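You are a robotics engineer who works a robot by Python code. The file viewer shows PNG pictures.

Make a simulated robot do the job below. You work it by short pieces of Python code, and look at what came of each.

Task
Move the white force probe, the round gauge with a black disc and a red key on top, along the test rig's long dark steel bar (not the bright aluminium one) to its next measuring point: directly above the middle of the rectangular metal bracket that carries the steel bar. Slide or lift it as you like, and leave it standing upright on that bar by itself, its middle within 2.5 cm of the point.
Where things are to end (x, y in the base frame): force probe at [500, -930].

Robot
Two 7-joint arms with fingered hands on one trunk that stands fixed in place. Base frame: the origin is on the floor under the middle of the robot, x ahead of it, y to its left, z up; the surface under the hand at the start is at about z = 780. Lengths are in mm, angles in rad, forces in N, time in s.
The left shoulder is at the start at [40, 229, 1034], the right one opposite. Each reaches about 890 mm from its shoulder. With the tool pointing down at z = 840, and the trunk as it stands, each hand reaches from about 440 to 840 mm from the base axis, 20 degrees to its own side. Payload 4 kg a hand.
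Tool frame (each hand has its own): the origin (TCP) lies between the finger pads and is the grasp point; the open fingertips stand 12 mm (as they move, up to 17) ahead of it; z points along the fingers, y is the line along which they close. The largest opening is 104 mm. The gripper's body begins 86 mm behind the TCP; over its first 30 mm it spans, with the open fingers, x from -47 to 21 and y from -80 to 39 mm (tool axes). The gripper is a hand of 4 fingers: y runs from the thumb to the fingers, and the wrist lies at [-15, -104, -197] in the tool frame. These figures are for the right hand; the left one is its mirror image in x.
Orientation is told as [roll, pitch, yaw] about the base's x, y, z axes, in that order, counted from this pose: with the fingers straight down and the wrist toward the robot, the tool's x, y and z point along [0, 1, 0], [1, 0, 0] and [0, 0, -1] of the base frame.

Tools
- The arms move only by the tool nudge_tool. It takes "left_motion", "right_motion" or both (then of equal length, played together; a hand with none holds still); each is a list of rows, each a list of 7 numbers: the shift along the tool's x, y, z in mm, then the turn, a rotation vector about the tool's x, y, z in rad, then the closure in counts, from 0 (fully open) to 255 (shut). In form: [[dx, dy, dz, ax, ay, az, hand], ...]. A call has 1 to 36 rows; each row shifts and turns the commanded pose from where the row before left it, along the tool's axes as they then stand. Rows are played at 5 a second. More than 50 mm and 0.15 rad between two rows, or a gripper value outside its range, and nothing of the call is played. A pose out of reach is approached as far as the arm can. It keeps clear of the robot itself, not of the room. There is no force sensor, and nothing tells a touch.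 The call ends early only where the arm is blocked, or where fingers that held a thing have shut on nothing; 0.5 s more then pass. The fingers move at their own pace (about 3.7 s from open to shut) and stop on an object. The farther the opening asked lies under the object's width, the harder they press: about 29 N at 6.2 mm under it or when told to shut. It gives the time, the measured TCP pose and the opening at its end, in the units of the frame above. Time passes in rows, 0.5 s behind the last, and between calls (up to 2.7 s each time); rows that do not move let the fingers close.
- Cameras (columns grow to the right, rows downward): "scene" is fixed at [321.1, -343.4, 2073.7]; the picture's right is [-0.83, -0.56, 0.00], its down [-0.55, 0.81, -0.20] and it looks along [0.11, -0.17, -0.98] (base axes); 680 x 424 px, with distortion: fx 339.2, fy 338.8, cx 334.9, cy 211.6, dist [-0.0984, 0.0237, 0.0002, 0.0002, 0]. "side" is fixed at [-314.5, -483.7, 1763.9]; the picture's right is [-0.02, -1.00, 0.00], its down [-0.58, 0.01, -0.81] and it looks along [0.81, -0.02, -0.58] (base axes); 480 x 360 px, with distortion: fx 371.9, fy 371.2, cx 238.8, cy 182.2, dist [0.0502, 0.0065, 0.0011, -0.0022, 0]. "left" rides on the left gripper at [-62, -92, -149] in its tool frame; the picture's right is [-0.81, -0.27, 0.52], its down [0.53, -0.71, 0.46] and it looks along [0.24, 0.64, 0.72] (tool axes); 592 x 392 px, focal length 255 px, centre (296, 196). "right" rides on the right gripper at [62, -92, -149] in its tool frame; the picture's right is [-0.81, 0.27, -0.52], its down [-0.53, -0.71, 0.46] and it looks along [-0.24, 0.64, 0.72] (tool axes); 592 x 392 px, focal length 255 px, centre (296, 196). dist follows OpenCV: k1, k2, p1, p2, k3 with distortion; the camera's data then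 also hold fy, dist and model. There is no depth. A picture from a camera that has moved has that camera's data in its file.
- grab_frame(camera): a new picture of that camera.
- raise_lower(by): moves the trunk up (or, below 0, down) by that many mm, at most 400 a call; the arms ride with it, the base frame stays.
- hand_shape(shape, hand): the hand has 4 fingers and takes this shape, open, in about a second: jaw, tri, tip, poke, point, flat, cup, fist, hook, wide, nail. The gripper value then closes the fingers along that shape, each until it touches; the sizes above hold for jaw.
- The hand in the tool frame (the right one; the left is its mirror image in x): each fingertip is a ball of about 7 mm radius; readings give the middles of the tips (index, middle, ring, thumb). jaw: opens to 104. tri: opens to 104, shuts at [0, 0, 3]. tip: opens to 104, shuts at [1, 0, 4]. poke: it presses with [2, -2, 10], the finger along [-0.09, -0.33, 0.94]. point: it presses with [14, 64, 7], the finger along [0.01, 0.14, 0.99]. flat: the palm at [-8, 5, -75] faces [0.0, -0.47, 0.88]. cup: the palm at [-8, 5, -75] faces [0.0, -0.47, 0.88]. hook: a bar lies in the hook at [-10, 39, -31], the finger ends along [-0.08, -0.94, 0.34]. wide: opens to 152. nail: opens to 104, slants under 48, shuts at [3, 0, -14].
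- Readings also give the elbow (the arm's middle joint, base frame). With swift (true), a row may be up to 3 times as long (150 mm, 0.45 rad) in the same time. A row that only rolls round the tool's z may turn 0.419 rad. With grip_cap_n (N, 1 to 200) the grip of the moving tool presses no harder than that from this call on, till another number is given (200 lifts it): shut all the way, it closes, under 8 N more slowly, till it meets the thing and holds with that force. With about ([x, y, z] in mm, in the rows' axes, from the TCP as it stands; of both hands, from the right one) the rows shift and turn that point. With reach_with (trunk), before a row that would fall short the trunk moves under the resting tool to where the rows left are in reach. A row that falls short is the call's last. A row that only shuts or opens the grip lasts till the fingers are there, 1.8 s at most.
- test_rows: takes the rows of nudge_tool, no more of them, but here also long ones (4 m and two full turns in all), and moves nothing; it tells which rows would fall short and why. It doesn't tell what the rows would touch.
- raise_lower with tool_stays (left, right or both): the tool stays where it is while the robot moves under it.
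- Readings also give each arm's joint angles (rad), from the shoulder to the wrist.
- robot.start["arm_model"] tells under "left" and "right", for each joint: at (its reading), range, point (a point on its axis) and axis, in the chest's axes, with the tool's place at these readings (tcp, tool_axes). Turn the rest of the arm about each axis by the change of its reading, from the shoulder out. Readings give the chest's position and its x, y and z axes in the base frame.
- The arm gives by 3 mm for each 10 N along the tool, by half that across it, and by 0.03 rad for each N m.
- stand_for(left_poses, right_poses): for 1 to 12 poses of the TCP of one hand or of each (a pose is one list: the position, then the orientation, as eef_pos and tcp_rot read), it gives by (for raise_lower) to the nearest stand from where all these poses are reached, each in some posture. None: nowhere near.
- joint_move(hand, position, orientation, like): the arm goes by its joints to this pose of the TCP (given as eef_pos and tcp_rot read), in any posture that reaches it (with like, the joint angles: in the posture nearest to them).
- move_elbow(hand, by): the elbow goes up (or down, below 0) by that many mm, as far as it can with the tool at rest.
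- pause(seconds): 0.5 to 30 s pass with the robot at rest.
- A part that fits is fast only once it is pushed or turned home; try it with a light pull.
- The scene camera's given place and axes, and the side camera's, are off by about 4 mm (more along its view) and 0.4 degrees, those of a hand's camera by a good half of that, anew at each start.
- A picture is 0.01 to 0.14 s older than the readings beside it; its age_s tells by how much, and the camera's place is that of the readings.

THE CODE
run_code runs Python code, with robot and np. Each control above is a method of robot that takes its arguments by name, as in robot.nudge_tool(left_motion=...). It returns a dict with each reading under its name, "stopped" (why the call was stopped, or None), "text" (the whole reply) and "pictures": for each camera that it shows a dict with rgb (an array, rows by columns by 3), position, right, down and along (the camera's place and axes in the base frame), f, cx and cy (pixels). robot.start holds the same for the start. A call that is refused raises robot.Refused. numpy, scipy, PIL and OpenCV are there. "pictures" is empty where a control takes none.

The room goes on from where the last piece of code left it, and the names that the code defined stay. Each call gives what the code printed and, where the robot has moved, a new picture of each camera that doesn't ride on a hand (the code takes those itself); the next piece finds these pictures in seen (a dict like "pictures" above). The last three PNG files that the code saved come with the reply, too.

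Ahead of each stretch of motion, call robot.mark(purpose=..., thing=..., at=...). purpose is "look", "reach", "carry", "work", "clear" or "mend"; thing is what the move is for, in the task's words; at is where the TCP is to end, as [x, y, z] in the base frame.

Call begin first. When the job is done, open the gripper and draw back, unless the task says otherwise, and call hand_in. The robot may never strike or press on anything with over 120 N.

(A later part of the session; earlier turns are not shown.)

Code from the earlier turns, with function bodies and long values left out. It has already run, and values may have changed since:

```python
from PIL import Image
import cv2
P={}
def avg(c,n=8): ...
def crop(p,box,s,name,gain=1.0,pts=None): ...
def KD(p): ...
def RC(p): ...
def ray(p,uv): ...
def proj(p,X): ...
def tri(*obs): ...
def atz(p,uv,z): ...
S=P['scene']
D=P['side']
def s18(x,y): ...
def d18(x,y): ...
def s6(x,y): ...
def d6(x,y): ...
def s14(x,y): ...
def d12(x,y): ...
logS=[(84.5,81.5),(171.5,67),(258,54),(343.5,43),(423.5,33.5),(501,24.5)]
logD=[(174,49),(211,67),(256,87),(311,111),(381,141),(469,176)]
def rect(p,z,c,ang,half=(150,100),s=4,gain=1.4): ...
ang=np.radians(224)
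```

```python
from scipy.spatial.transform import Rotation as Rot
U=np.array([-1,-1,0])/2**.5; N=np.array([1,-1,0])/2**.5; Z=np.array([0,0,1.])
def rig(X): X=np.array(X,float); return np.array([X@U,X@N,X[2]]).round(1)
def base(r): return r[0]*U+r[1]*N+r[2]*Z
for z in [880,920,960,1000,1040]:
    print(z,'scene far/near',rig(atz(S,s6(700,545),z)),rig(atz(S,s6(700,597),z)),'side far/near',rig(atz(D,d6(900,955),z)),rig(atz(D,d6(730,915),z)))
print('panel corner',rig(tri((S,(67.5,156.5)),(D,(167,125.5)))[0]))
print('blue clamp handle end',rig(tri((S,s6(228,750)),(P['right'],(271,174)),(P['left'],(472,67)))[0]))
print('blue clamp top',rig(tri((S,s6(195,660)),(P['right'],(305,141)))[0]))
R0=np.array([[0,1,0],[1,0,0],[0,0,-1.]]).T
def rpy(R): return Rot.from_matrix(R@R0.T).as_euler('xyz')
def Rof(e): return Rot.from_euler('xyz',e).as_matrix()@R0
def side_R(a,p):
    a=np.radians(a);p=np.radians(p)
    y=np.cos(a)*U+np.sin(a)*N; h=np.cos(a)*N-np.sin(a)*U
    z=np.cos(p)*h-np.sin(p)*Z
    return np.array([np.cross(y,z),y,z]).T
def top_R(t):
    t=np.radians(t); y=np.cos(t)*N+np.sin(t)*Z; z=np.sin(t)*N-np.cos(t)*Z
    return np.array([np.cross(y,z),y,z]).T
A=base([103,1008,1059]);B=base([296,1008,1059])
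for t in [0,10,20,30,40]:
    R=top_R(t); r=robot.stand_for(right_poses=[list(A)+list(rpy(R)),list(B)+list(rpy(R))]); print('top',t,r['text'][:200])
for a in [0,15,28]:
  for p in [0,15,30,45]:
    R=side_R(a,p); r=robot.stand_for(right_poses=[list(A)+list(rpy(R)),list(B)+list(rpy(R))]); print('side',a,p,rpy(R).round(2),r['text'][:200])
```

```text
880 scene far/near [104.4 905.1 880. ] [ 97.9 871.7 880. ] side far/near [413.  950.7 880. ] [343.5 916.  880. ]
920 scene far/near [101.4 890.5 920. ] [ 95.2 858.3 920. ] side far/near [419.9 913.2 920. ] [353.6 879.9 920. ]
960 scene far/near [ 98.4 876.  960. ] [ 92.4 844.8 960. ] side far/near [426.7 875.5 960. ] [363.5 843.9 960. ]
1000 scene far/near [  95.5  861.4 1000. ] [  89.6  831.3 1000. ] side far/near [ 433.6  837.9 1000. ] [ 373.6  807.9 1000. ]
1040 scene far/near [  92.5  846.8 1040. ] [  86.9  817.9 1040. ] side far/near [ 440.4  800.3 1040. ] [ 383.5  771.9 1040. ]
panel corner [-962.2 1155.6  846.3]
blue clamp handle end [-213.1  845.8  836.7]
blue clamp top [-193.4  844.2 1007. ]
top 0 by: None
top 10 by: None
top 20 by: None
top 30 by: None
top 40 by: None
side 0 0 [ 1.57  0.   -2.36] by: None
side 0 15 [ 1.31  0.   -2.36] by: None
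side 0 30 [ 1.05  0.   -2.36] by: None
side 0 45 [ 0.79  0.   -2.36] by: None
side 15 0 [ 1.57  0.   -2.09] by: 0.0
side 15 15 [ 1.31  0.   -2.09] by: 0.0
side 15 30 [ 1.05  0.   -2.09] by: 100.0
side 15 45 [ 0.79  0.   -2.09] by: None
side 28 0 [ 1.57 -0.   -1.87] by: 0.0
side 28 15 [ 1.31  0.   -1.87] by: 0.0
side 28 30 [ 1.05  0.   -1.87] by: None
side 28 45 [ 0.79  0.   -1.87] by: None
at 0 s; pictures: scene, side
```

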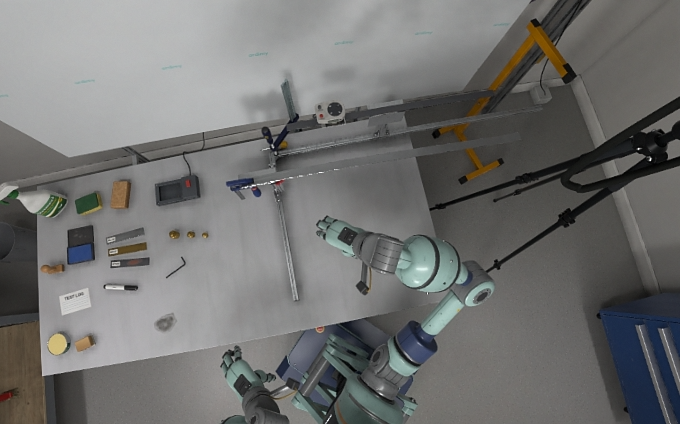

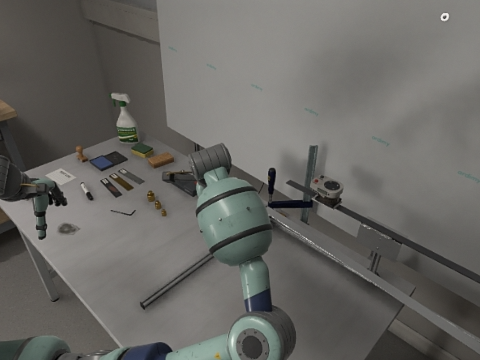

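```python
from scipy.optimize import least_squares
M=robot.start['arm_model']['right']
q0=np.array(M['at']);pts=np.array(M['point']);axs=np.array(M['axis']);axs/=np.linalg.norm(axs,axis=1)[:,None];rng=np.array(M['range'])
CP=np.array(robot.start['chest position']);CR=np.array(robot.start['chest axes']).T
def fk(q,cp=None,cr=None,all=False):
    cp=CP if cp is None else cp; cr=CR if cr is None else cr
    R=np.eye(3);t=np.zeros(3);J=[]
    for i in range(7):
        J.append(cp+cr@(R@pts[i]+t))
        Ri=Rot.from_rotvec(axs[i]*(q[i]-q0[i])).as_matrix()
        t=t+R@(pts[i]-Ri@pts[i]);R=R@Ri
    p=cp+cr@(R@np.array(M['tcp'])+t);Rt=cr@R@np.array(M['tool_axes']).T
    return (p,Rt,J) if all else (p,Rt)
p,R,J=fk(q0,all=True);print(p,rpy(R),[rig(j) for j in J])
def ik(p,R,qs,cp=None):
    def f(q):
        pp,RR=fk(q,cp); return np.r_[pp-p,300*Rot.from_matrix(RR@R.T).as_rotvec(),0.5*(q-qs)]
    s=least_squares(f,np.clip(qs,rng[:,0]+1e-3,rng[:,1]-1e-3),bounds=(rng[:,0],rng[:,1])); return s.x,np.linalg.norm(s.fun[:6])
for a in [0,5,10,15,20,25]:
  for pch in [0,10,20,30]:
    R=side_R(a,pch)
    o=[robot.stand_for(right_poses=[list(X)+list(rpy(R))])['text'] for X in (A,B)]
    w=[np.linalg.norm(X+R@np.array([-15,-104,-197])-J[1]).round() for X in (A,B)]
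    print(a,pch,o,w)
```

```text
[ 353.62562 -427.4     1205.48686] [-0.00150045 -0.01290068  0.00086956] [array([  83.4,  139.4, 1033. ]), array([ 133.6,  189.7, 1033. ]), array([ 208.5,  244.9, 1077.9]), array([ 363.1,  384.7, 1202.9]), array([ 303.7,  429.7, 1277.5]), array([ 138.2,  487.1, 1401.4]), array([ 114.5,  511. , 1357.9])]
0 0 ['by: None', 'by: 0.0'] [np.float64(636.0), np.float64(624.0)]
0 10 ['by: None', 'by: 0.0'] [np.float64(638.0), np.float64(626.0)]
0 20 ['by: None', 'by: None'] [np.float64(647.0), np.float64(636.0)]
0 30 ['by: None', 'by: None'] [np.float64(664.0), np.float64(653.0)]
5 0 ['by: 0.0', 'by: 0.0'] [np.float64(624.0), np.float64(618.0)]
5 10 ['by: 0.0', 'by: 0.0'] [np.float64(626.0), np.float64(620.0)]
5 20 ['by: None', 'by: 0.0'] [np.float64(636.0), np.float64(629.0)]
5 30 ['by: None', 'by: None'] [np.float64(653.0), np.float64(646.0)]
10 0 ['by: 0.0', 'by: 0.0'] [np.float64(614.0), np.float64(614.0)]
10 10 ['by: 0.0', 'by: 0.0'] [np.float64(616.0), np.float64(616.0)]
10 20 ['by: 0.0', 'by: 0.0'] [np.float64(626.0), np.float64(625.0)]
10 30 ['by: None', 'by: None'] [np.float64(643.0), np.float64(641.0)]
15 0 ['by: 0.0', 'by: 0.0'] [np.float64(607.0), np.float64(612.0)]
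15 10 ['by: 0.0', 'by: 0.0'] [np.float64(609.0), np.float64(614.0)]
15 20 ['by: 0.0', 'by: 0.0'] [np.float64(618.0), np.float64(623.0)]
15 30 ['by: 100.0', 'by: 100.0'] [np.float64(635.0), np.float64(639.0)]
20 0 ['by: 0.0', 'by: 0.0'] [np.float64(601.0), np.float64(612.0)]
20 10 ['by: 0.0', 'by: 0.0'] [np.float64(603.0), np.float64(614.0)]
20 20 ['by: 0.0', 'by: 0.0'] [np.float64(612.0), np.float64(623.0)]
20 30 ['by: 100.0', 'by: 100.0'] [np.float64(629.0), np.float64(638.0)]
25 0 ['by: 0.0', 'by: 0.0'] [np.float64(597.0), np.float64(615.0)]
25 10 ['by: 0.0', 'by: 0.0'] [np.float64(599.0), np.float64(617.0)]
25 20 ['by: 0.0', 'by: 0.0'] [np.float64(609.0), np.float64(625.0)]
25 30 ['by: 100.0', 'by: 100.0'] [np.float64(625.0), np.float64(639.0)]
at 0 s; pictures: scene, side
```

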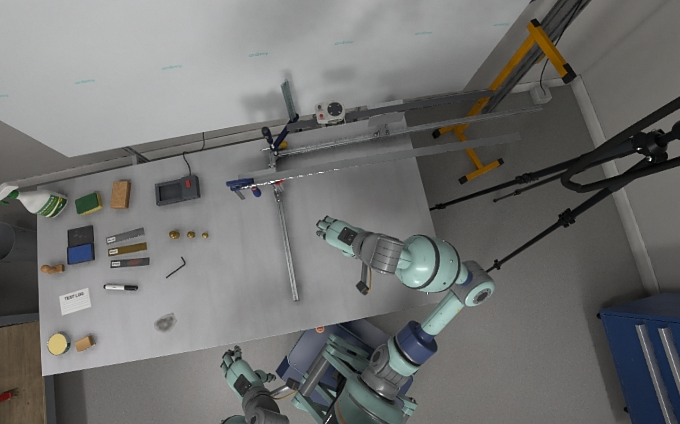

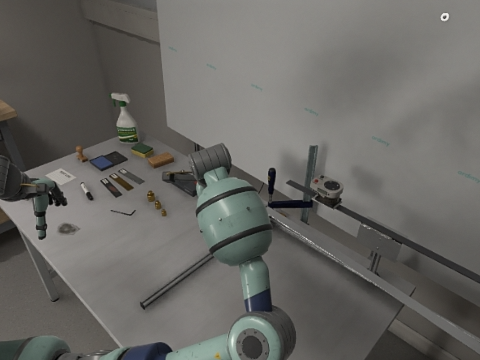

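```python
cur_p=np.array(robot.start['right_eef_pos']);cur_R=Rof(robot.start['right_tcp_rot'])
def rows_from(poses,p,R):
    rows=[]
    for pp,RR,g in poses:
        rows.append([float(x) for x in np.r_[R.T@(pp-p),Rot.from_matrix(R.T@RR).as_rotvec(),g]]);p,R=pp,RR
    return rows
def ease(n):
    t=np.arange(1,n+1)/n; return t*t*(3-2*t)
def line(p0,Ra,p1,Rb,n,g):
    rv=Rot.from_matrix(Ra.T@Rb).as_rotvec()
    return [(p0+(p1-p0)*s,Ra@Rot.from_rotvec(rv*s).as_matrix(),g) for s in ease(n)]
Rg=side_R(12,10)
pre=base([105,1008,1055])-115*Rg[:,2]
print(pre,rig(pre))
path=line(cur_p,cur_R,pre,Rg,25,0)
rows=rows_from(path,cur_p,cur_R)
print(np.max([np.linalg.norm(r[3:6]) for r in rows]))
print(robot.test_rows(right_motion=rows)['text'])
q=q0.copy();cp=CP+np.array([15,0,-3])
for pp,RR,g in path[1::2]+[path[-1],(A,Rg,0),(B,Rg,0)]:
    q,e=ik(pp,RR,q,cp);_,_,J=fk(q,cp,all=True);print(q.round(2),round(e,1),'elbow',rig(J[3]),'wrist',rig(J[5]),'cam',rig(pp+RR@[62,-92,-149]))
full=rows_from(path+[(A,Rg,0),(A+[0,0,12],Rg,0),(B+[0,0,12],Rg,0),(B,Rg,0),(B-120*Rg[:,2],Rg,0)],cur_p,cur_R)
print(robot.test_rows(right_motion=full)['text'])
```

```text
[ 543.53555649 -725.32790187 1074.96954043] [ 128.5  897.2 1075. ]
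0.1436978111994075
every row is in reach
right fingertips at the last pose, as now bent (base frame): [[514.0, -776.0, 1080.0], [512.0, -776.0, 1063.0], [506.0, -772.0, 1047.0], [576.0, -677.0, 1074.0]]
[ 0.31  2.03  0.47  1.74  1.99 -1.57  0.39] 0.0 elbow [ 354.1  397.2 1195.5] wrist [ 130.5  502.4 1394. ] cam [  64.7  459.  1346.9]
[ 0.37  1.96  0.43  1.77  1.9  -1.54  0.48] 0.0 elbow [ 362.8  403.7 1173.9] wrist [ 143.6  506.6 1378.4] cam [  70.8  470.4 1336. ]
[ 0.46  1.85  0.38  1.83  1.73 -1.52  0.62] 0.0 elbow [ 370.4  417.5 1135.9] wrist [ 160.   512.3 1353.1] cam [  78.4  487.7 1319. ]
[ 0.55  1.64  0.39  1.9   1.46 -1.59  0.78] 0.0 elbow [ 361.2  447.1 1073.6] wrist [ 173.9  518.9 1319. ] cam [  85.3  510.  1297.2]
[ 0.51  1.41  0.52  1.98  1.15 -1.66  0.91] 0.0 elbow [ 334.7  472.7 1006.9] wrist [ 180.4  527.6 1278.3] cam [  89.3  536.6 1272.4]
[ 0.44  1.24  0.6   2.03  0.86 -1.63  1.05] 0.0 elbow [313.3 479.3 955.4] wrist [ 176.5  540.1 1234.9] cam [  89.7  567.2 1246.8]
[ 0.4   1.12  0.58  2.05  0.57 -1.55  1.23] 0.0 elbow [294.6 478.3 916.5] wrist [ 162.2  558.4 1193.2] cam [  86.7  601.3 1222.6]
[ 0.41  1.03  0.5   2.02  0.29 -1.48  1.44] 0.0 elbow [272.8 478.3 889. ] wrist [ 140.6  582.9 1157.4] cam [  81.6  637.3 1201.8]
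[ 0.47  0.94  0.4   1.94  0.04 -1.44  1.65] 0.0 elbow [245.2 482.1 871. ] wrist [ 116.3  612.  1129.9] cam [  76.1  672.8 1185.4]
[ 0.55  0.87  0.32  1.84 -0.17 -1.41  1.83] 0.0 elbow [216.  487.9 862.1] wrist [  94.1  641.5 1111.1] cam [  71.5  704.7 1173.6]
[ 0.63  0.82  0.27  1.74 -0.32 -1.39  1.96] 0.0 elbow [192.2 493.6 860.4] wrist [  77.4  666.4 1100.1] cam [  68.5  729.4 1166.1]
[ 0.67  0.79  0.24  1.67 -0.39 -1.38  2.04] 0.0 elbow [178.6 497.1 861.5] wrist [  68.4  681.  1095. ] cam [  67.   743.2 1162.4]
[ 0.67  0.78  0.24  1.66 -0.4  -1.38  2.05] 0.0 elbow [176.8 497.6 861.8] wrist [  67.3  683.  1094.4] cam [  66.8  745.1 1161.9]
[ 1.02  0.73  0.06  1.06 -0.56 -1.04  2.19] 0.0 elbow [120.  529.  922.7] wrist [  41.7  793.8 1078.5] cam [  41.3  855.9 1145.9]
[ 0.81  1.01  0.31  1.02 -0.22 -0.84  1.99] 0.0 elbow [228.2 514.  929.5] wrist [ 234.7  793.8 1078.5] cam [ 234.3  855.9 1145.9]
every row is in reach
right fingertips at the last pose, as now bent (base frame): [[375.0, -908.0, 1084.0], [373.0, -908.0, 1067.0], [367.0, -904.0, 1051.0], [437.0, -809.0, 1078.0]]
at 0 s; pictures: scene, side
```

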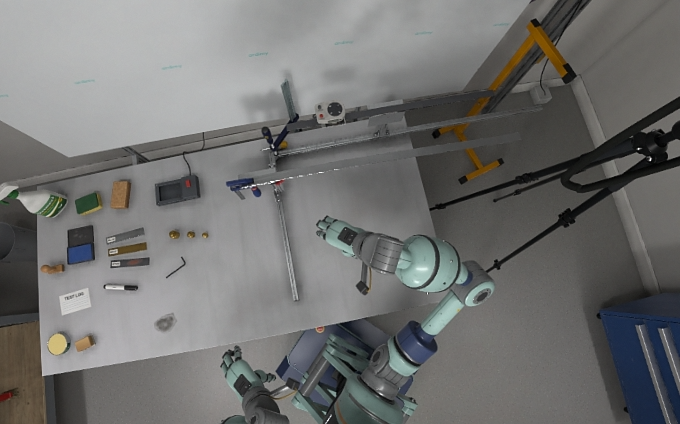

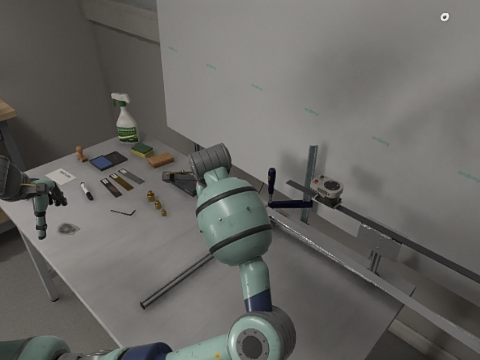

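```python
robot.mark(purpose='reach',thing='force probe',at=[float(x) for x in pre])
r=robot.raise_lower(by=70); print(r['text'])
cur_p=np.array(r['right_eef_pos']);cur_R=Rof(r['right_tcp_rot'])
path=line(cur_p,cur_R,pre,Rg,25,0)
rows=rows_from(path,cur_p,cur_R)
t=robot.test_rows(right_motion=rows_from(path+[(A,Rg,0),(A+[0,0,12],Rg,0),(B+[0,0,12],Rg,0),(B,Rg,0)],cur_p,cur_R))['text'];print(t)
def go(path,**kw):
    global cur_p,cur_R,last
    r=robot.nudge_tool(right_motion=rows_from(path,cur_p,cur_R),**kw)
    cur_p,cur_R=path[-1][0],path[-1][1]; last=r
    print('stopped',r['stopped'],'| aim',rig(cur_p),'read',rig(r['right_eef_pos']),'rot err',Rot.from_matrix(Rof(r['right_tcp_rot'])@cur_R.T).as_rotvec().round(3))
    print('\n'.join(l for l in r['text'].split('\n') if not l.startswith('left')))
    return r
if t.startswith('every row is in reach'):
    go(path)
    H1=avg('right',6)
    crop(H1,(0,0,592,392),2,'a.png',1.2)
```

```text
time: 1.4
left_eef_pos: [381.4, -51.7, 1238.9]
left_tcp_rot: [0.001, 0.0, 0.0]
left_gripper_width: 103.5
left_shape: jaw
left_fingertips: [[-6.0, 57.6, 3.6], [11.2, 59.3, 3.7], [27.7, 59.0, 0.4], [-0.4, -59.5, 1.7]]
left_joint angles: [2.176, 0.131, -1.112, 1.703, 1.576, -2.028, 1.56]
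left_elbow: [314.2, 246.8, 1307.6]
right_eef_pos: [369.9, -427.6, 1269.5]
right_tcp_rot: [-0.003, 0.003, 0.002]
right_gripper_width: 103.6
right_shape: jaw
right_fingertips: [[6.0, 57.2, 2.4], [-10.4, 59.6, 4.1], [-27.9, 59.4, 0.0], [0.2, -59.1, 2.1]]
right_joint angles: [0.302, 2.042, 0.483, 1.738, 2.018, -1.58, 0.363]
right_elbow: [14.1, -528.3, 1271.3]
trunk travel left (down, up): [-309.0, 198.0]
chest position: [14.7, -0.4, 1102.4]
chest axes: [[0.9999, 0.0, -0.0135], [0.0, 1.0, 0.0003], [0.0135, -0.0003, 0.9999]]
every row is in reach
right fingertips at the last pose, as now bent (base frame): [[474.0, -973.0, 1065.0], [472.0, -973.0, 1048.0], [466.0, -969.0, 1032.0], [536.0, -874.0, 1060.0]]
stopped None | aim [ 128.5  897.2 1075. ] read [ 130.9  895.3 1074.5] rot err [ 0.002 -0.002 -0.   ]
time: 7.6
right_eef_pos: [540.5, -725.6, 1074.5]
right_tcp_rot: [1.397, 0.003, -2.147]
right_gripper_width: 103.7
right_shape: jaw
right_fingertips: [[6.0, 57.2, 2.4], [-10.4, 59.6, 4.1], [-27.9, 59.4, 0.0], [0.2, -59.1, 2.1]]
right_joint angles: [0.604, 0.51, 0.469, 1.691, -0.583, -1.173, 1.932]
right_elbow: [232.2, -409.4, 877.6]
right joints allow a turn about the tool's z of: [4.363, -6.283]
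trunk travel left (down, up): [-309.0, 198.0]
chest position: [14.4, -0.4, 1103.2]
chest axes: [[0.9999, 0.0, -0.0133], [0.0, 1.0, 0.0002], [0.0133, -0.0002, 0.9999]]
at 8 s; pictures: scene, side, a.png
```

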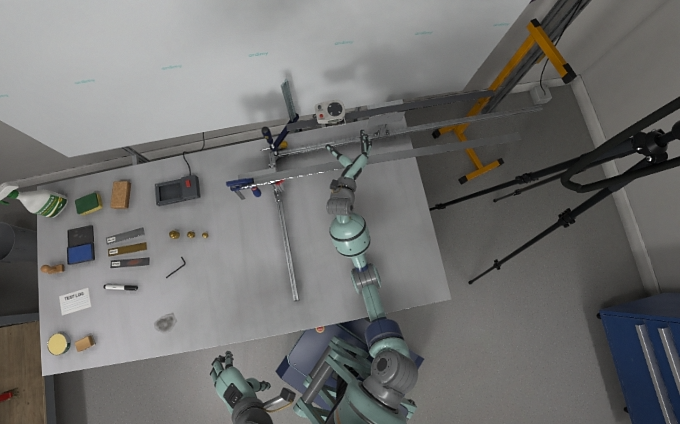

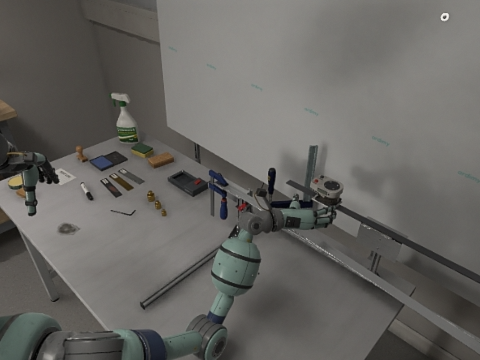

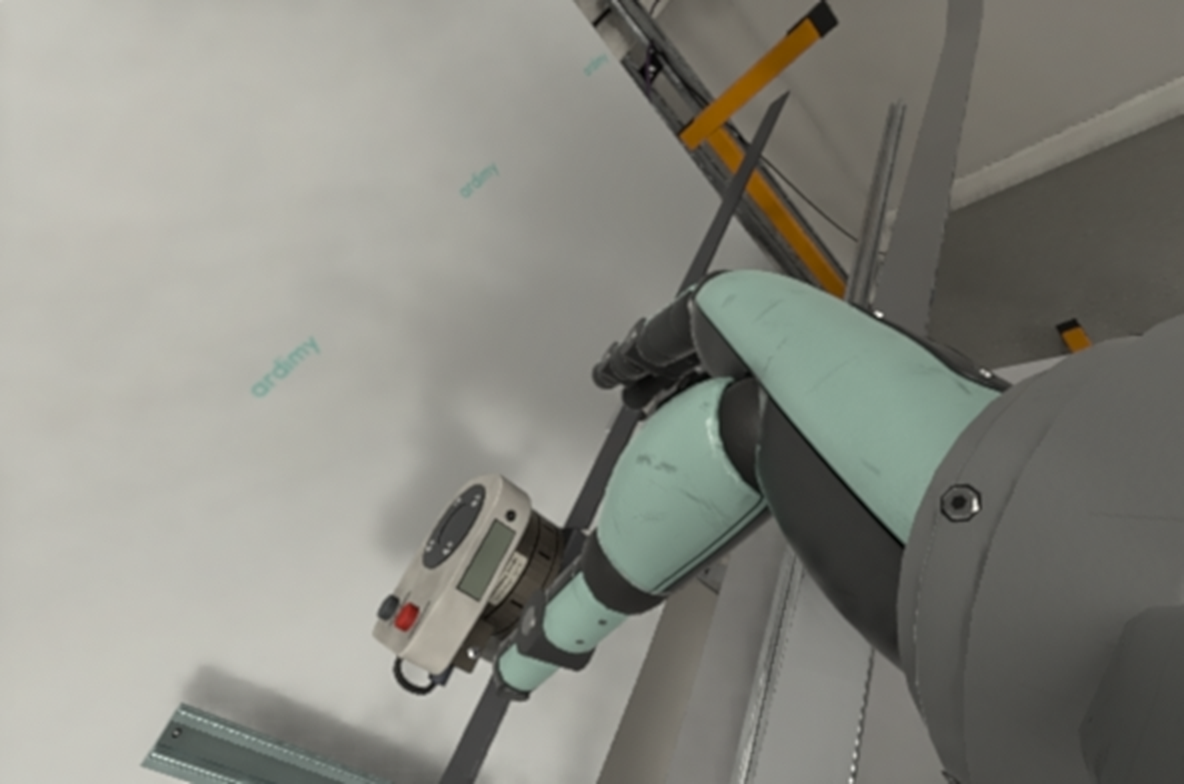

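```python
def rectv(p,c,e1,e2,half=(80,60),s=8,gain=1.5,step=10):
    gx,gy=np.meshgrid(np.arange(-half[0],half[0],1/s),-np.arange(-half[1],half[1],1/s))
    X=np.array(c)+gx[...,None]*e1+gy[...,None]*e2
    K,Dd=KD(p); cc=(X-p['position'])@RC(p).T
    uv=cv2.projectPoints(cc.reshape(-1,1,3),np.zeros(3),np.zeros(3),K,Dd)[0].reshape(gx.shape+(2,)).astype(np.float32)
    a=cv2.remap(np.clip(255*(np.asarray(p['rgb'],float)/255)**(1/gain),0,255).astype(np.uint8),uv[...,0],uv[...,1],cv2.INTER_CUBIC)
    o=a.copy()
    for k in range(-(half[0]//step)*step,half[0],step): cv2.line(o,((k+half[0])*s,0),((k+half[0])*s,9999),(0,255,0) if k else (255,0,0),1)
    for k in range(-(half[1]//step)*step,half[1],step): cv2.line(o,(0,(k+half[1])*s),(9999,(k+half[1])*s),(0,255,0) if k else (255,0,0),1)
    return cv2.addWeighted(a,.75,o,.25,0)
Image.fromarray(rectv(H1,base([110,1011,1040]),U,Z)).save('a.png')
crop(H1,(175,225,315,365),8,'b.png',1.6)
S1=avg('scene');D1=avg('side')
def tips(r): 
    return [np.array(r['right_eef_pos'])+Rof(r['right_tcp_rot'])@np.array(t) for t in r['right_fingertips']]
crop(S1,(300,90,400,200),7,'c1.png',1.4,tips(last));crop(D1,(250,150,360,260),7,'c2.png',1.7,tips(last))
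Image.fromarray(np.hstack([np.array(Image.open('c1.png')),np.array(Image.open('c2.png'))])).save('c.png')
import os; os.remove('c1.png');os.remove('c2.png')
Image.open('a.png').save('a.png');Image.open('b.png').save('b.png')
print(rig(H1['position']))
for n,a,b,h in [('disc',s18(628,345),d18(575,367),(454/2-.5,526/2-.5)),('red',s18(384,465),d18(294,287),(404/2-.5,615/2-.5)),('blackkey',s18(351,308),d18(398,210),(387/2-.5,607/2-.5))]:
    for obs in [((S,a),(D,b)),((S,a),(H1,h)),((S,a),(D,b),(H1,h))]:
        X,e=tri(*obs);print(n,rig(X),e)
print([proj(H1,t)*2 for t in tips(last)])
```

```text
[  68.   744.8 1161.6]
disc [ 117.9 1011.4 1071.2] [0.7, 0.7]
disc [ 117.1 1011.3 1073.1] [1.2, 1.2]
disc [ 117.3 1011.4 1072.1] [1.0, 1.2, 1.6]
red [  70.1  995.  1073.5] [0.8, 0.8]
red [  69.8  993.3 1078.1] [0.6, 0.6]
red [  70.2  993.6 1076.4] [0.7, 2.0, 1.7]
blackkey [  70.1 1027.1 1073.9] [0.4, 0.4]
blackkey [  69.7 1025.8 1076.9] [0.6, 0.6]
blackkey [  70.  1026.3 1075.7] [0.4, 1.3, 1.3]
[array([613.69229261, 370.78710372]), array([642.57899453, 389.04618161]), array([678.8615223 , 406.13502931]), array([529.80721773, 662.17095476])]
at 8 s; pictures: c.png, a.png, b.png
```

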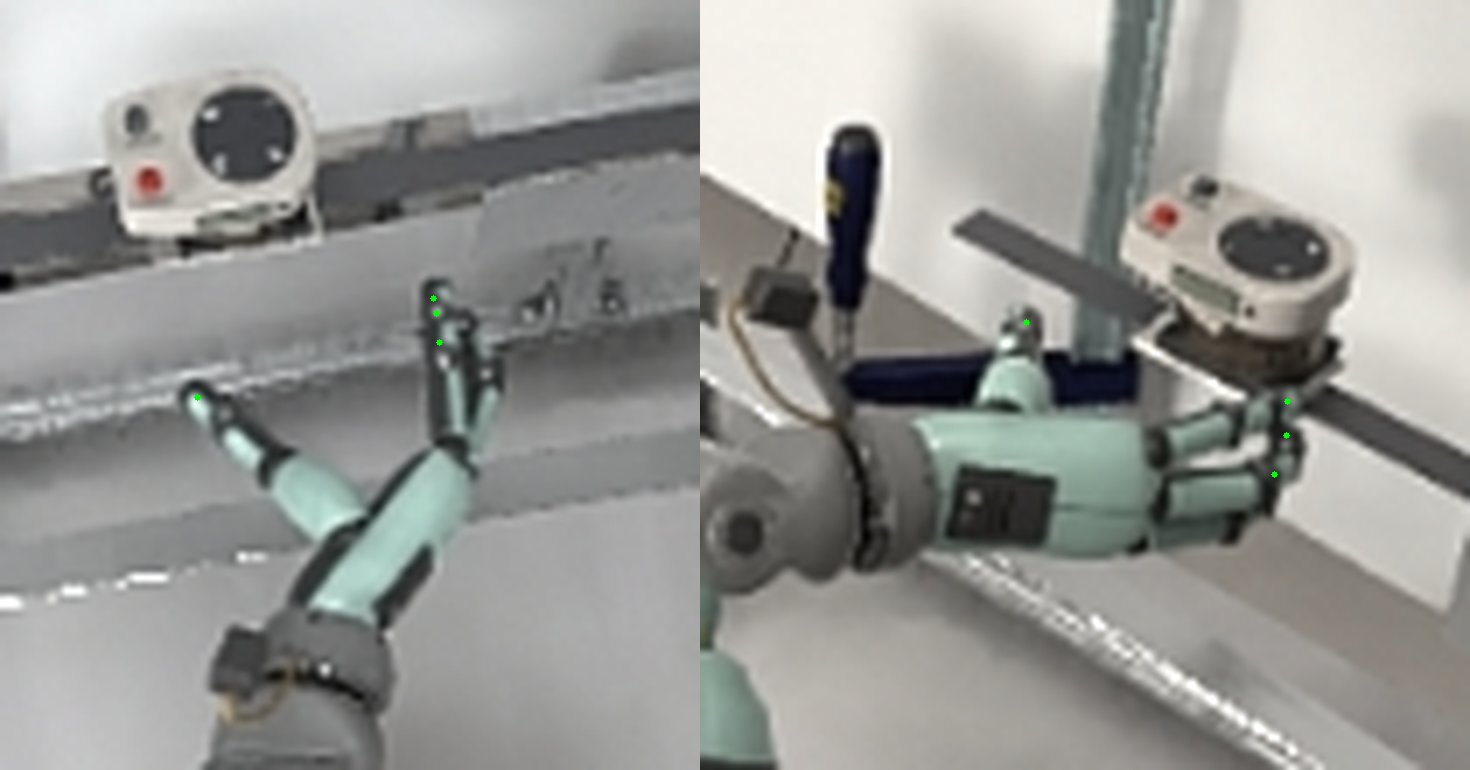

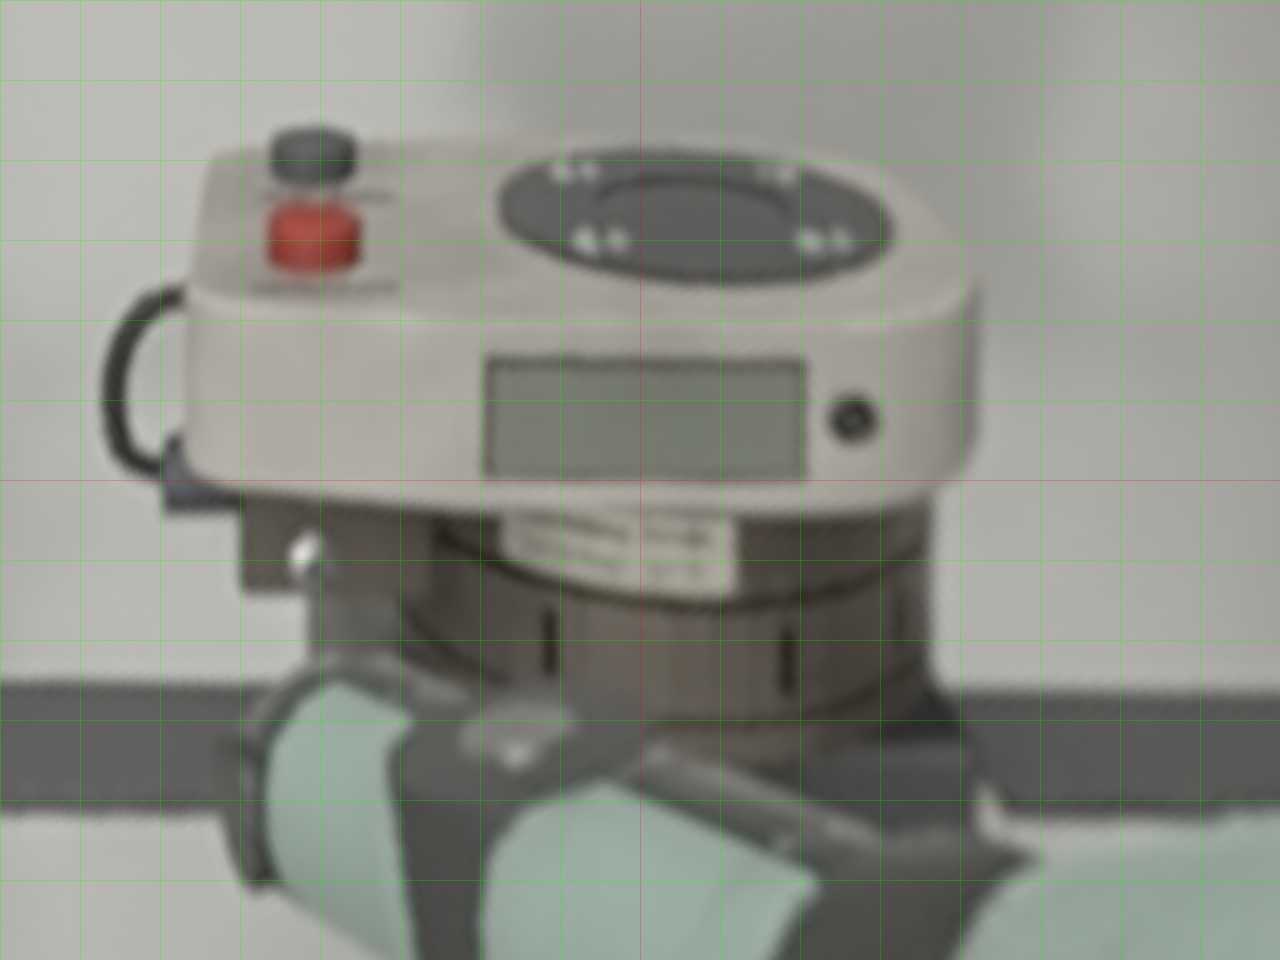

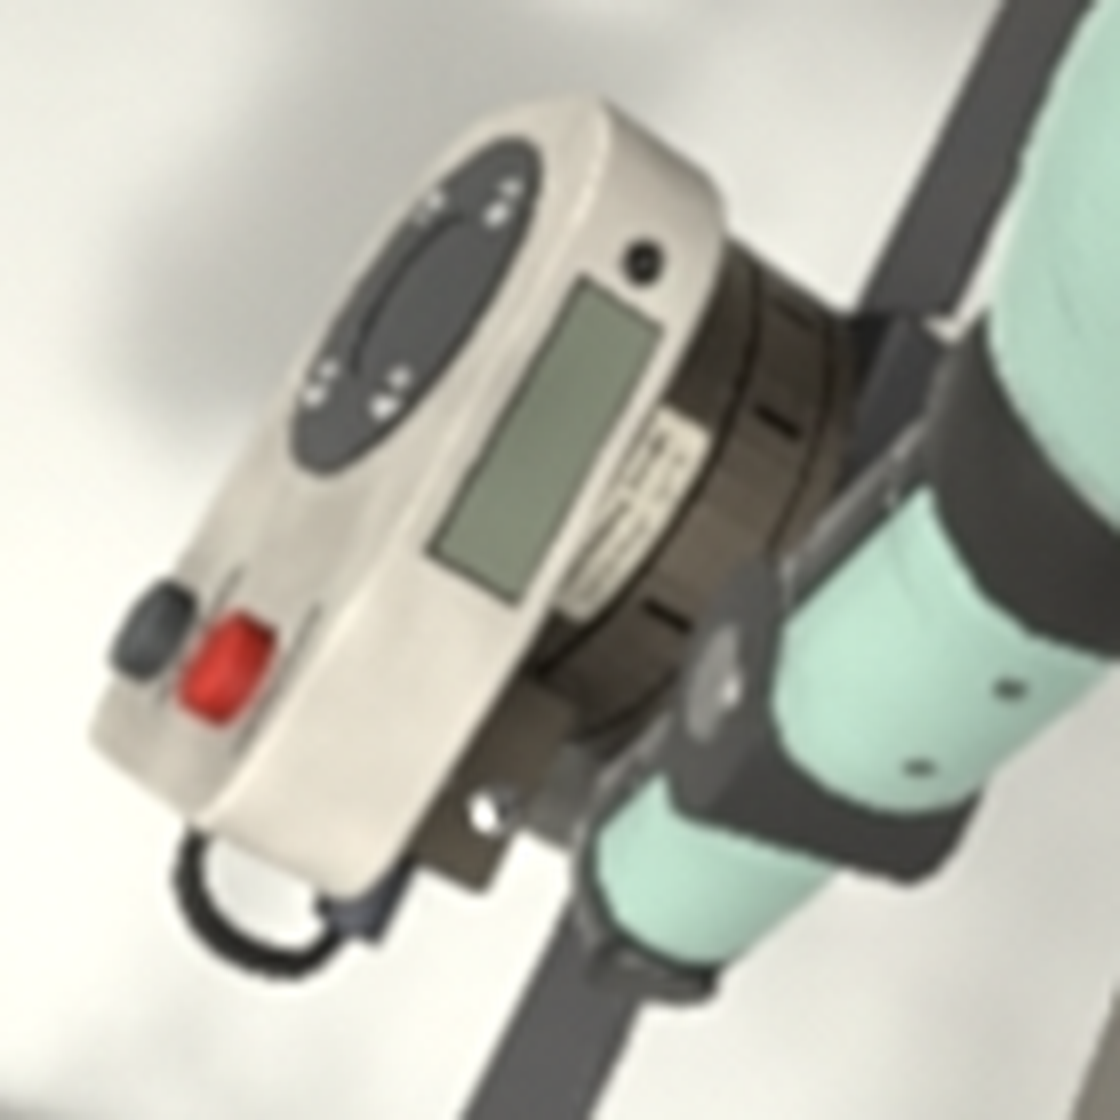

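```python
from scipy.ndimage import map_coordinates,gaussian_filter1d
def prof(p,u,z,ns):
    g=np.asarray(p['rgb'],float).mean(2); out=0
    for du in np.linspace(-8,8,9):
        X=np.array([base([u+du,n,z]) for n in ns]);K,Dd=KD(p);cc=(X-p['position'])@RC(p).T
        uv=cv2.projectPoints(cc.reshape(-1,1,3),np.zeros(3),np.zeros(3),K,Dd)[0][:,0]
        out=out+map_coordinates(g,[uv[:,1],uv[:,0]],order=1)
    return out/9
ims=[rectv(p,base([330,1011,1003]),U,N,(400,50),2,1.3,20) for p in (S,D,H1)]
Image.fromarray(np.vstack(ims)).save('a.png')
ns=np.arange(975,1045,.25)
for nm,p,us in [('scene',S,[-30,0,30,170,210,260,300,340,400,450,500,550,600]),('side',D,[-30,0,30,170,210,260,300,340,400,450,500,550]),('hand',H1,[25,45,165,190,220,260,420,460,520,600,660])]:
    for u in us:
        g=np.gradient(gaussian_filter1d(prof(p,u,1003,ns),3))
        a=ns[np.argmin(np.where(ns<1010,g,0))];b=ns[np.argmax(np.where(ns>1010,g,0))]
        print(nm,u,a,b,(a+b)/2,b-a)
crop(H1,(370,35,420,85),12,'b.png',1.5);crop(S,(470,70,520,120),12,'c.png',1.8)
```

```text
scene -30 986.5 1038.5 1012.5 52.0
scene 0 987.0 1029.5 1008.25 42.5
scene 30 987.25 1025.5 1006.375 38.25
scene 170 988.25 1026.0 1007.125 37.75
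scene 210 989.25 1042.5 1015.875 53.25
scene 260 999.75 1025.25 1012.5 25.5
scene 300 1001.25 1026.0 1013.625 24.75
scene 340 997.75 1025.5 1011.625 27.75
scene 400 996.75 1033.5 1015.125 36.75
scene 450 996.75 1042.25 1019.5 45.5
scene 500 985.0 1041.5 1013.25 56.5
scene 550 1009.75 1041.5 1025.625 31.75
scene 600 988.75 1025.0 1006.875 36.25
side -30 997.25 1025.75 1011.5 28.5
side 0 997.0 1025.25 1011.125 28.25
side 30 996.0 1037.5 1016.75 41.5
side 170 996.25 1023.5 1009.875 27.25
side 210 995.25 1023.25 1009.25 28.0
side 260 993.25 1023.0 1008.125 29.75
side 300 993.75 1022.75 1008.25 29.0
side 340 991.5 1022.0 1006.75 30.5
side 400 992.75 1021.0 1006.875 28.25
side 450 992.25 1020.75 1006.5 28.5
side 500 991.25 1019.75 1005.5 28.5
side 550 990.5 1020.5 1005.5 30.0
hand 25 1002.75 1033.25 1018.0 30.5
hand 45 1003.0 1033.0 1018.0 30.0
hand 165 1002.0 1030.75 1016.375 28.75
hand 190 1003.75 1030.25 1017.0 26.5
hand 220 1001.0 1030.0 1015.5 29.0
hand 260 980.5 1035.75 1008.125 55.25
hand 420 997.5 1026.0 1011.75 28.5
hand 460 998.0 1024.25 1011.125 26.25
hand 520 978.0 1034.25 1006.125 56.25
hand 600 993.0 1029.75 1011.375 36.75
hand 660 992.0 1019.25 1005.625 27.25
at 8 s; pictures: a.png, b.png, c.png
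```

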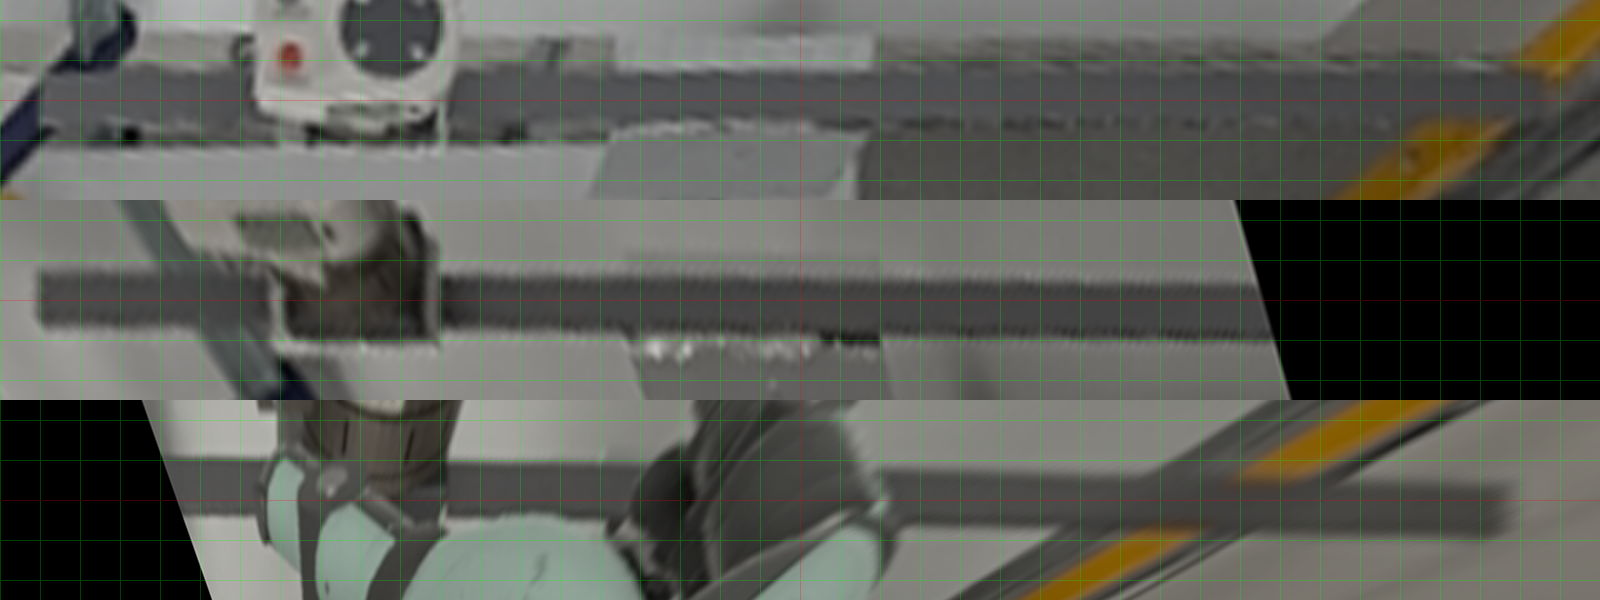

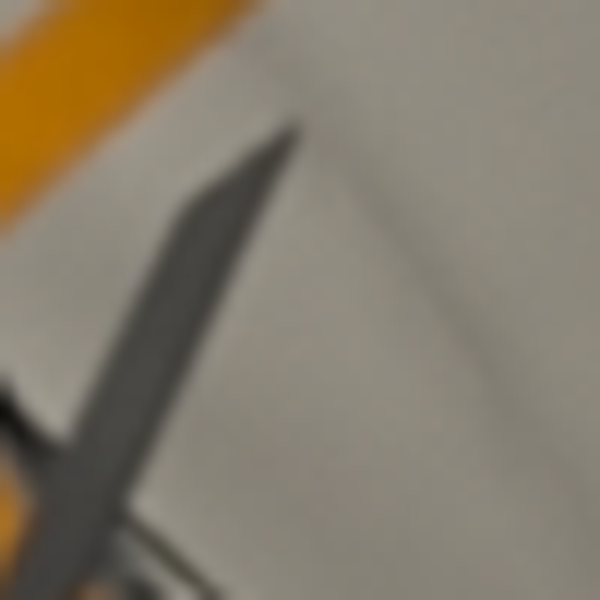

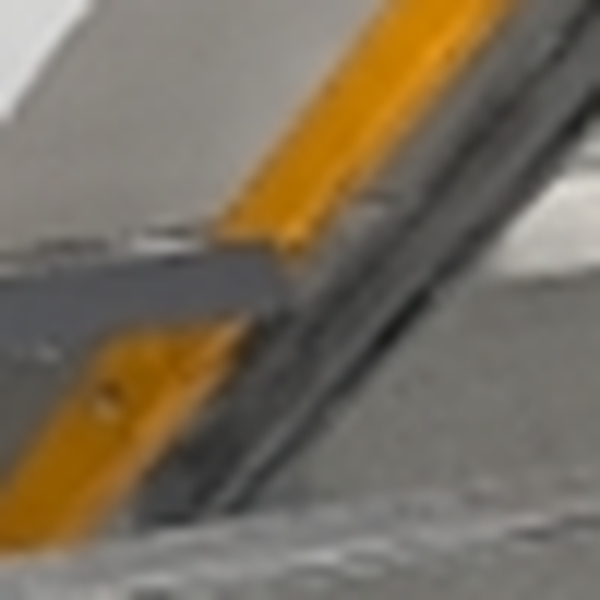

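```python
robot.mark(purpose='reach',thing='force probe',at=[float(x) for x in base([100,1010,1061])])
pj=np.array(last['right_eef_pos']);Rj=Rof(last['right_tcp_rot'])
r=robot.hand_shape(shape='wide',hand='right');last=r
print('\n'.join(l for l in r['text'].split('\n') if not l.startswith('left')))
S2=avg('scene');D2=avg('side');H2=avg('right',4)
Image.fromarray(np.hstack([rectv(p,pj-40*Rj[:,2],Rj[:,1],Rj[:,2],(100,80),4,1.3,20) for p in (S1,S2)])).save('a.png')
Image.fromarray(np.hstack([rectv(p,pj-40*Rj[:,2]+3*Rj[:,0],Rj[:,1],Rj[:,2],(100,80),4,1.6,20) for p in (H1,H2)])).save('b.png')
crop(H2,(0,0,592,392),2,'c.png',1.3)
```

```text
time: 8.5
right_eef_pos: [540.7, -725.4, 1074.3]
right_tcp_rot: [1.396, 0.001, -2.147]
right_gripper_width: 151.9
right_shape: wide
right_fingertips: [[6.5, 81.5, -14.1], [-11.3, 81.9, -12.2], [-28.2, 81.9, -15.2], [-0.8, -81.9, -14.9]]
right_joint angles: [0.604, 0.51, 0.468, 1.691, -0.583, -1.173, 1.932]
right_elbow: [232.2, -409.4, 877.6]
trunk travel left (down, up): [-309.0, 198.0]
chest position: [14.6, -0.3, 1103.2]
chest axes: [[0.9999, 0.0, -0.0135], [0.0, 1.0, 0.0], [0.0135, 0.0, 0.9999]]
at 8 s; pictures: scene, side, a.png, b.png, c.png
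```

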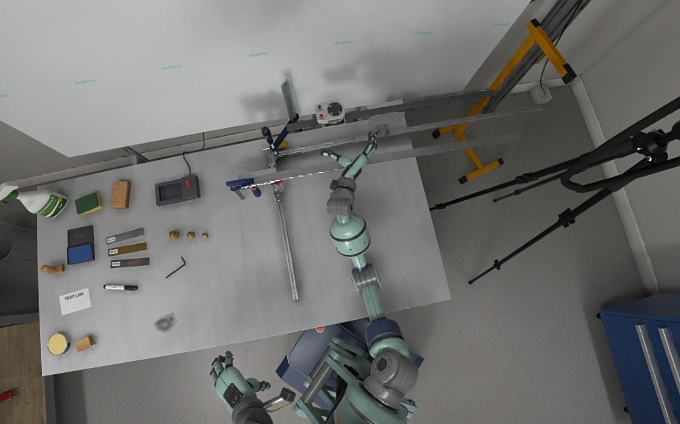

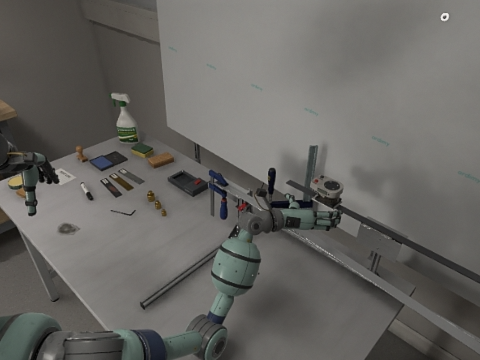

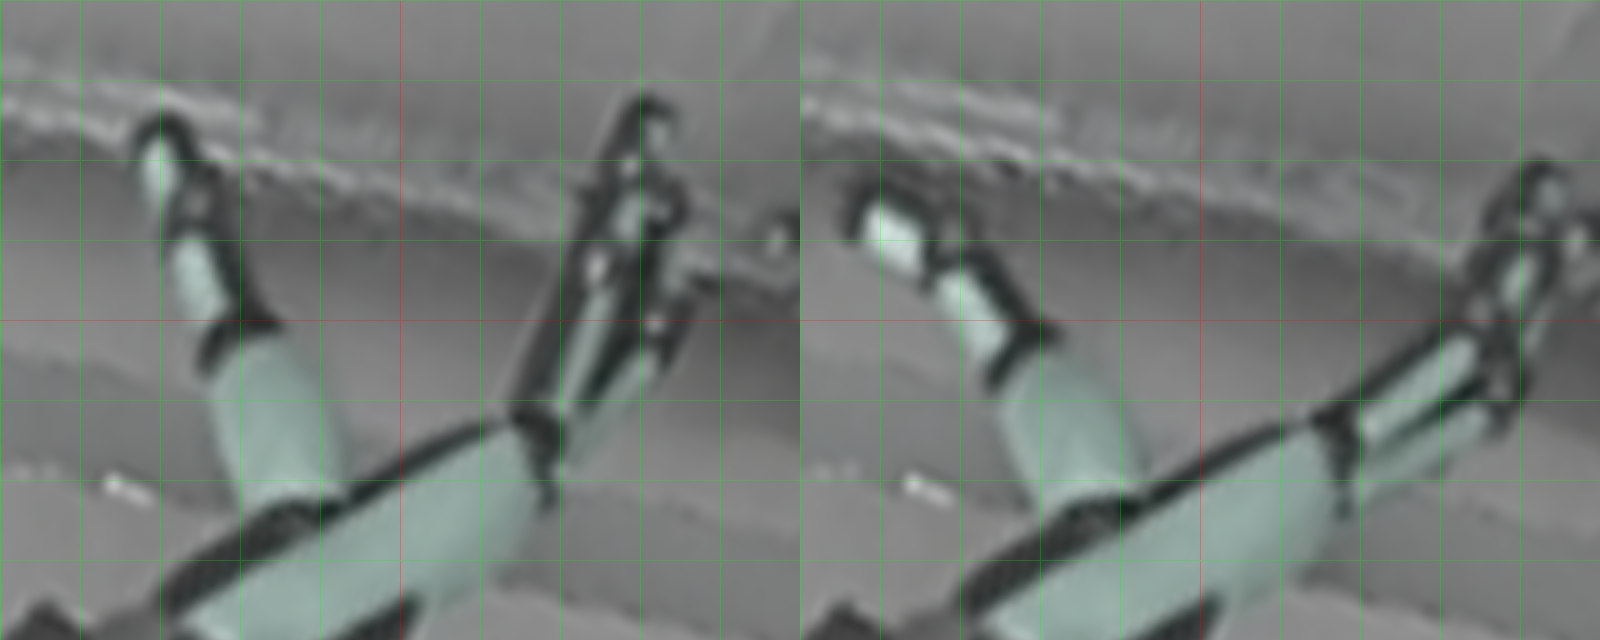

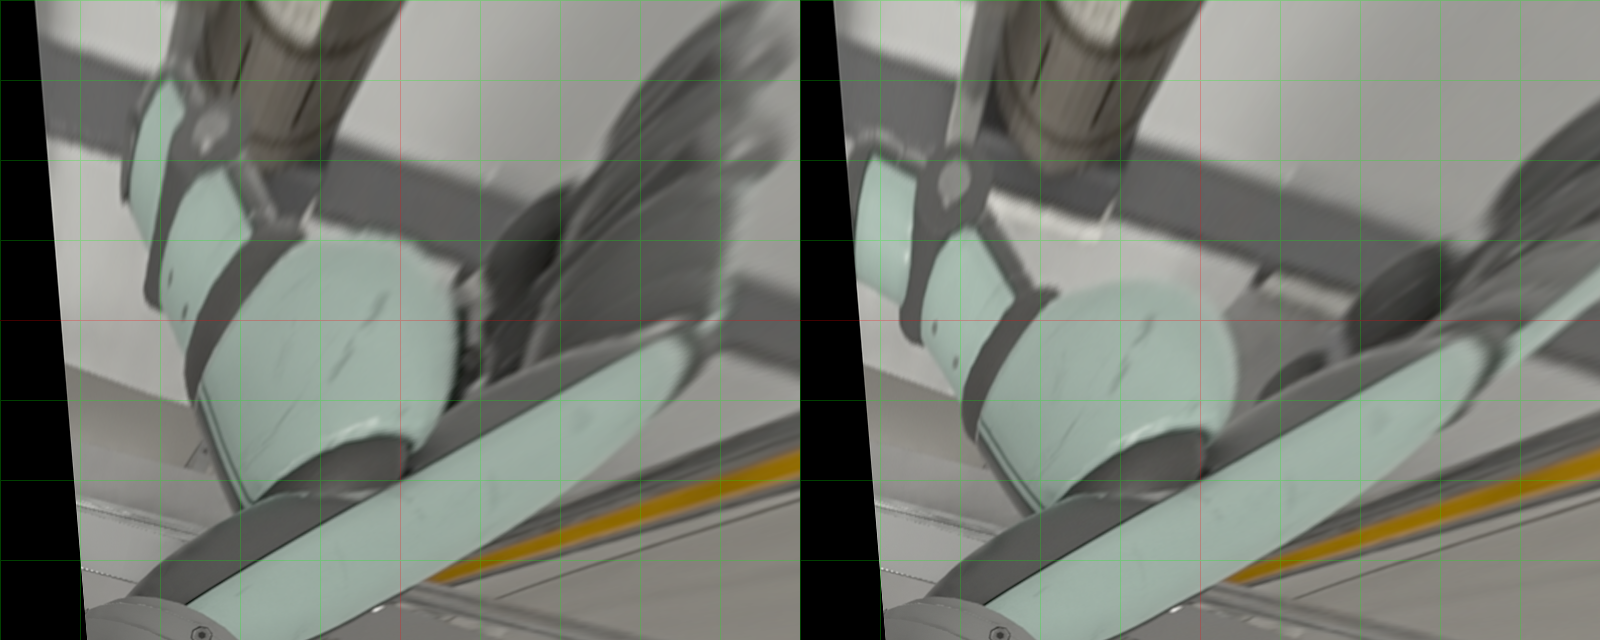

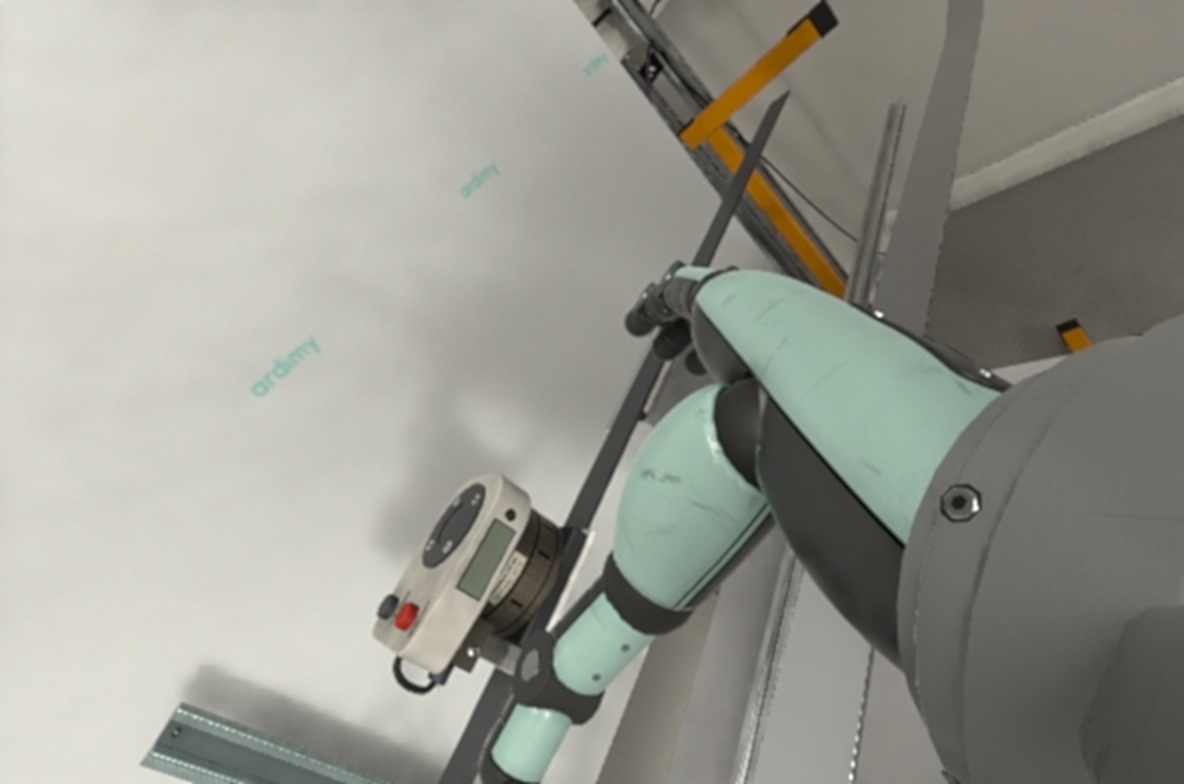

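```python
Image.fromarray(rectv(H2,base([110,983,1040]),U,Z,(80,60),8)).save('a.png')
def gripR(a,p,roll): return side_R(a,p)@Rot.from_rotvec([0,0,-np.radians(roll)]).as_matrix()
def overlay(tcp,R):
    c=base([110,1011,1071]);s=6;half=(90,70)
    im=rectv(S,c,U,N,half,s,1.2,10)
    for poly in [[(-34,-41),(-45,-14),(-52,4),(-59,9),(-66,2)],[(29,-63),(44,-22),(52,5),(59,10),(66,3)]]:
        q=[]
        for y,z in poly:
            X=tcp+R@[0,y,z]-c;q.append([(X@U+half[0])*s,(half[1]-X@N)*s])
        cv2.polylines(im,[np.int32(q)],False,(255,255,0),2)
    return im
Image.fromarray(overlay(base([100,1012,1061]),gripR(14,6,2.5))).save('b.png')
print(rig(gripR(14,6,2.5)[:,1]*100))
for a in [8,12,16,20]:
  for n in [1010,1016,1022]:
    R=gripR(a,6,2.5);A=base([100,n,1061]);B=A+194*U
    print(a,n,robot.test_rows(right_motion=rows_from([(A,R,0),(A+[0,0,12],R,0),(B+[0,0,12],R,0),(B-[0,0,4],R,0)],cur_p,cur_R))['text'].split('\n')[0])
```

```text
[96.8 24.6  4.3]
8 1010 every row is in reach
8 1016 every row is in reach
8 1022 every row is in reach
12 1010 every row is in reach
12 1016 every row is in reach
12 1022 every row is in reach
16 1010 every row is in reach
16 1016 every row is in reach
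16 1022 every row is in reach
20 1010 every row is in reach
20 1016 every row is in reach
20 1022 every row is in reach
at 8 s; pictures: scene, side, a.png, b.png
```

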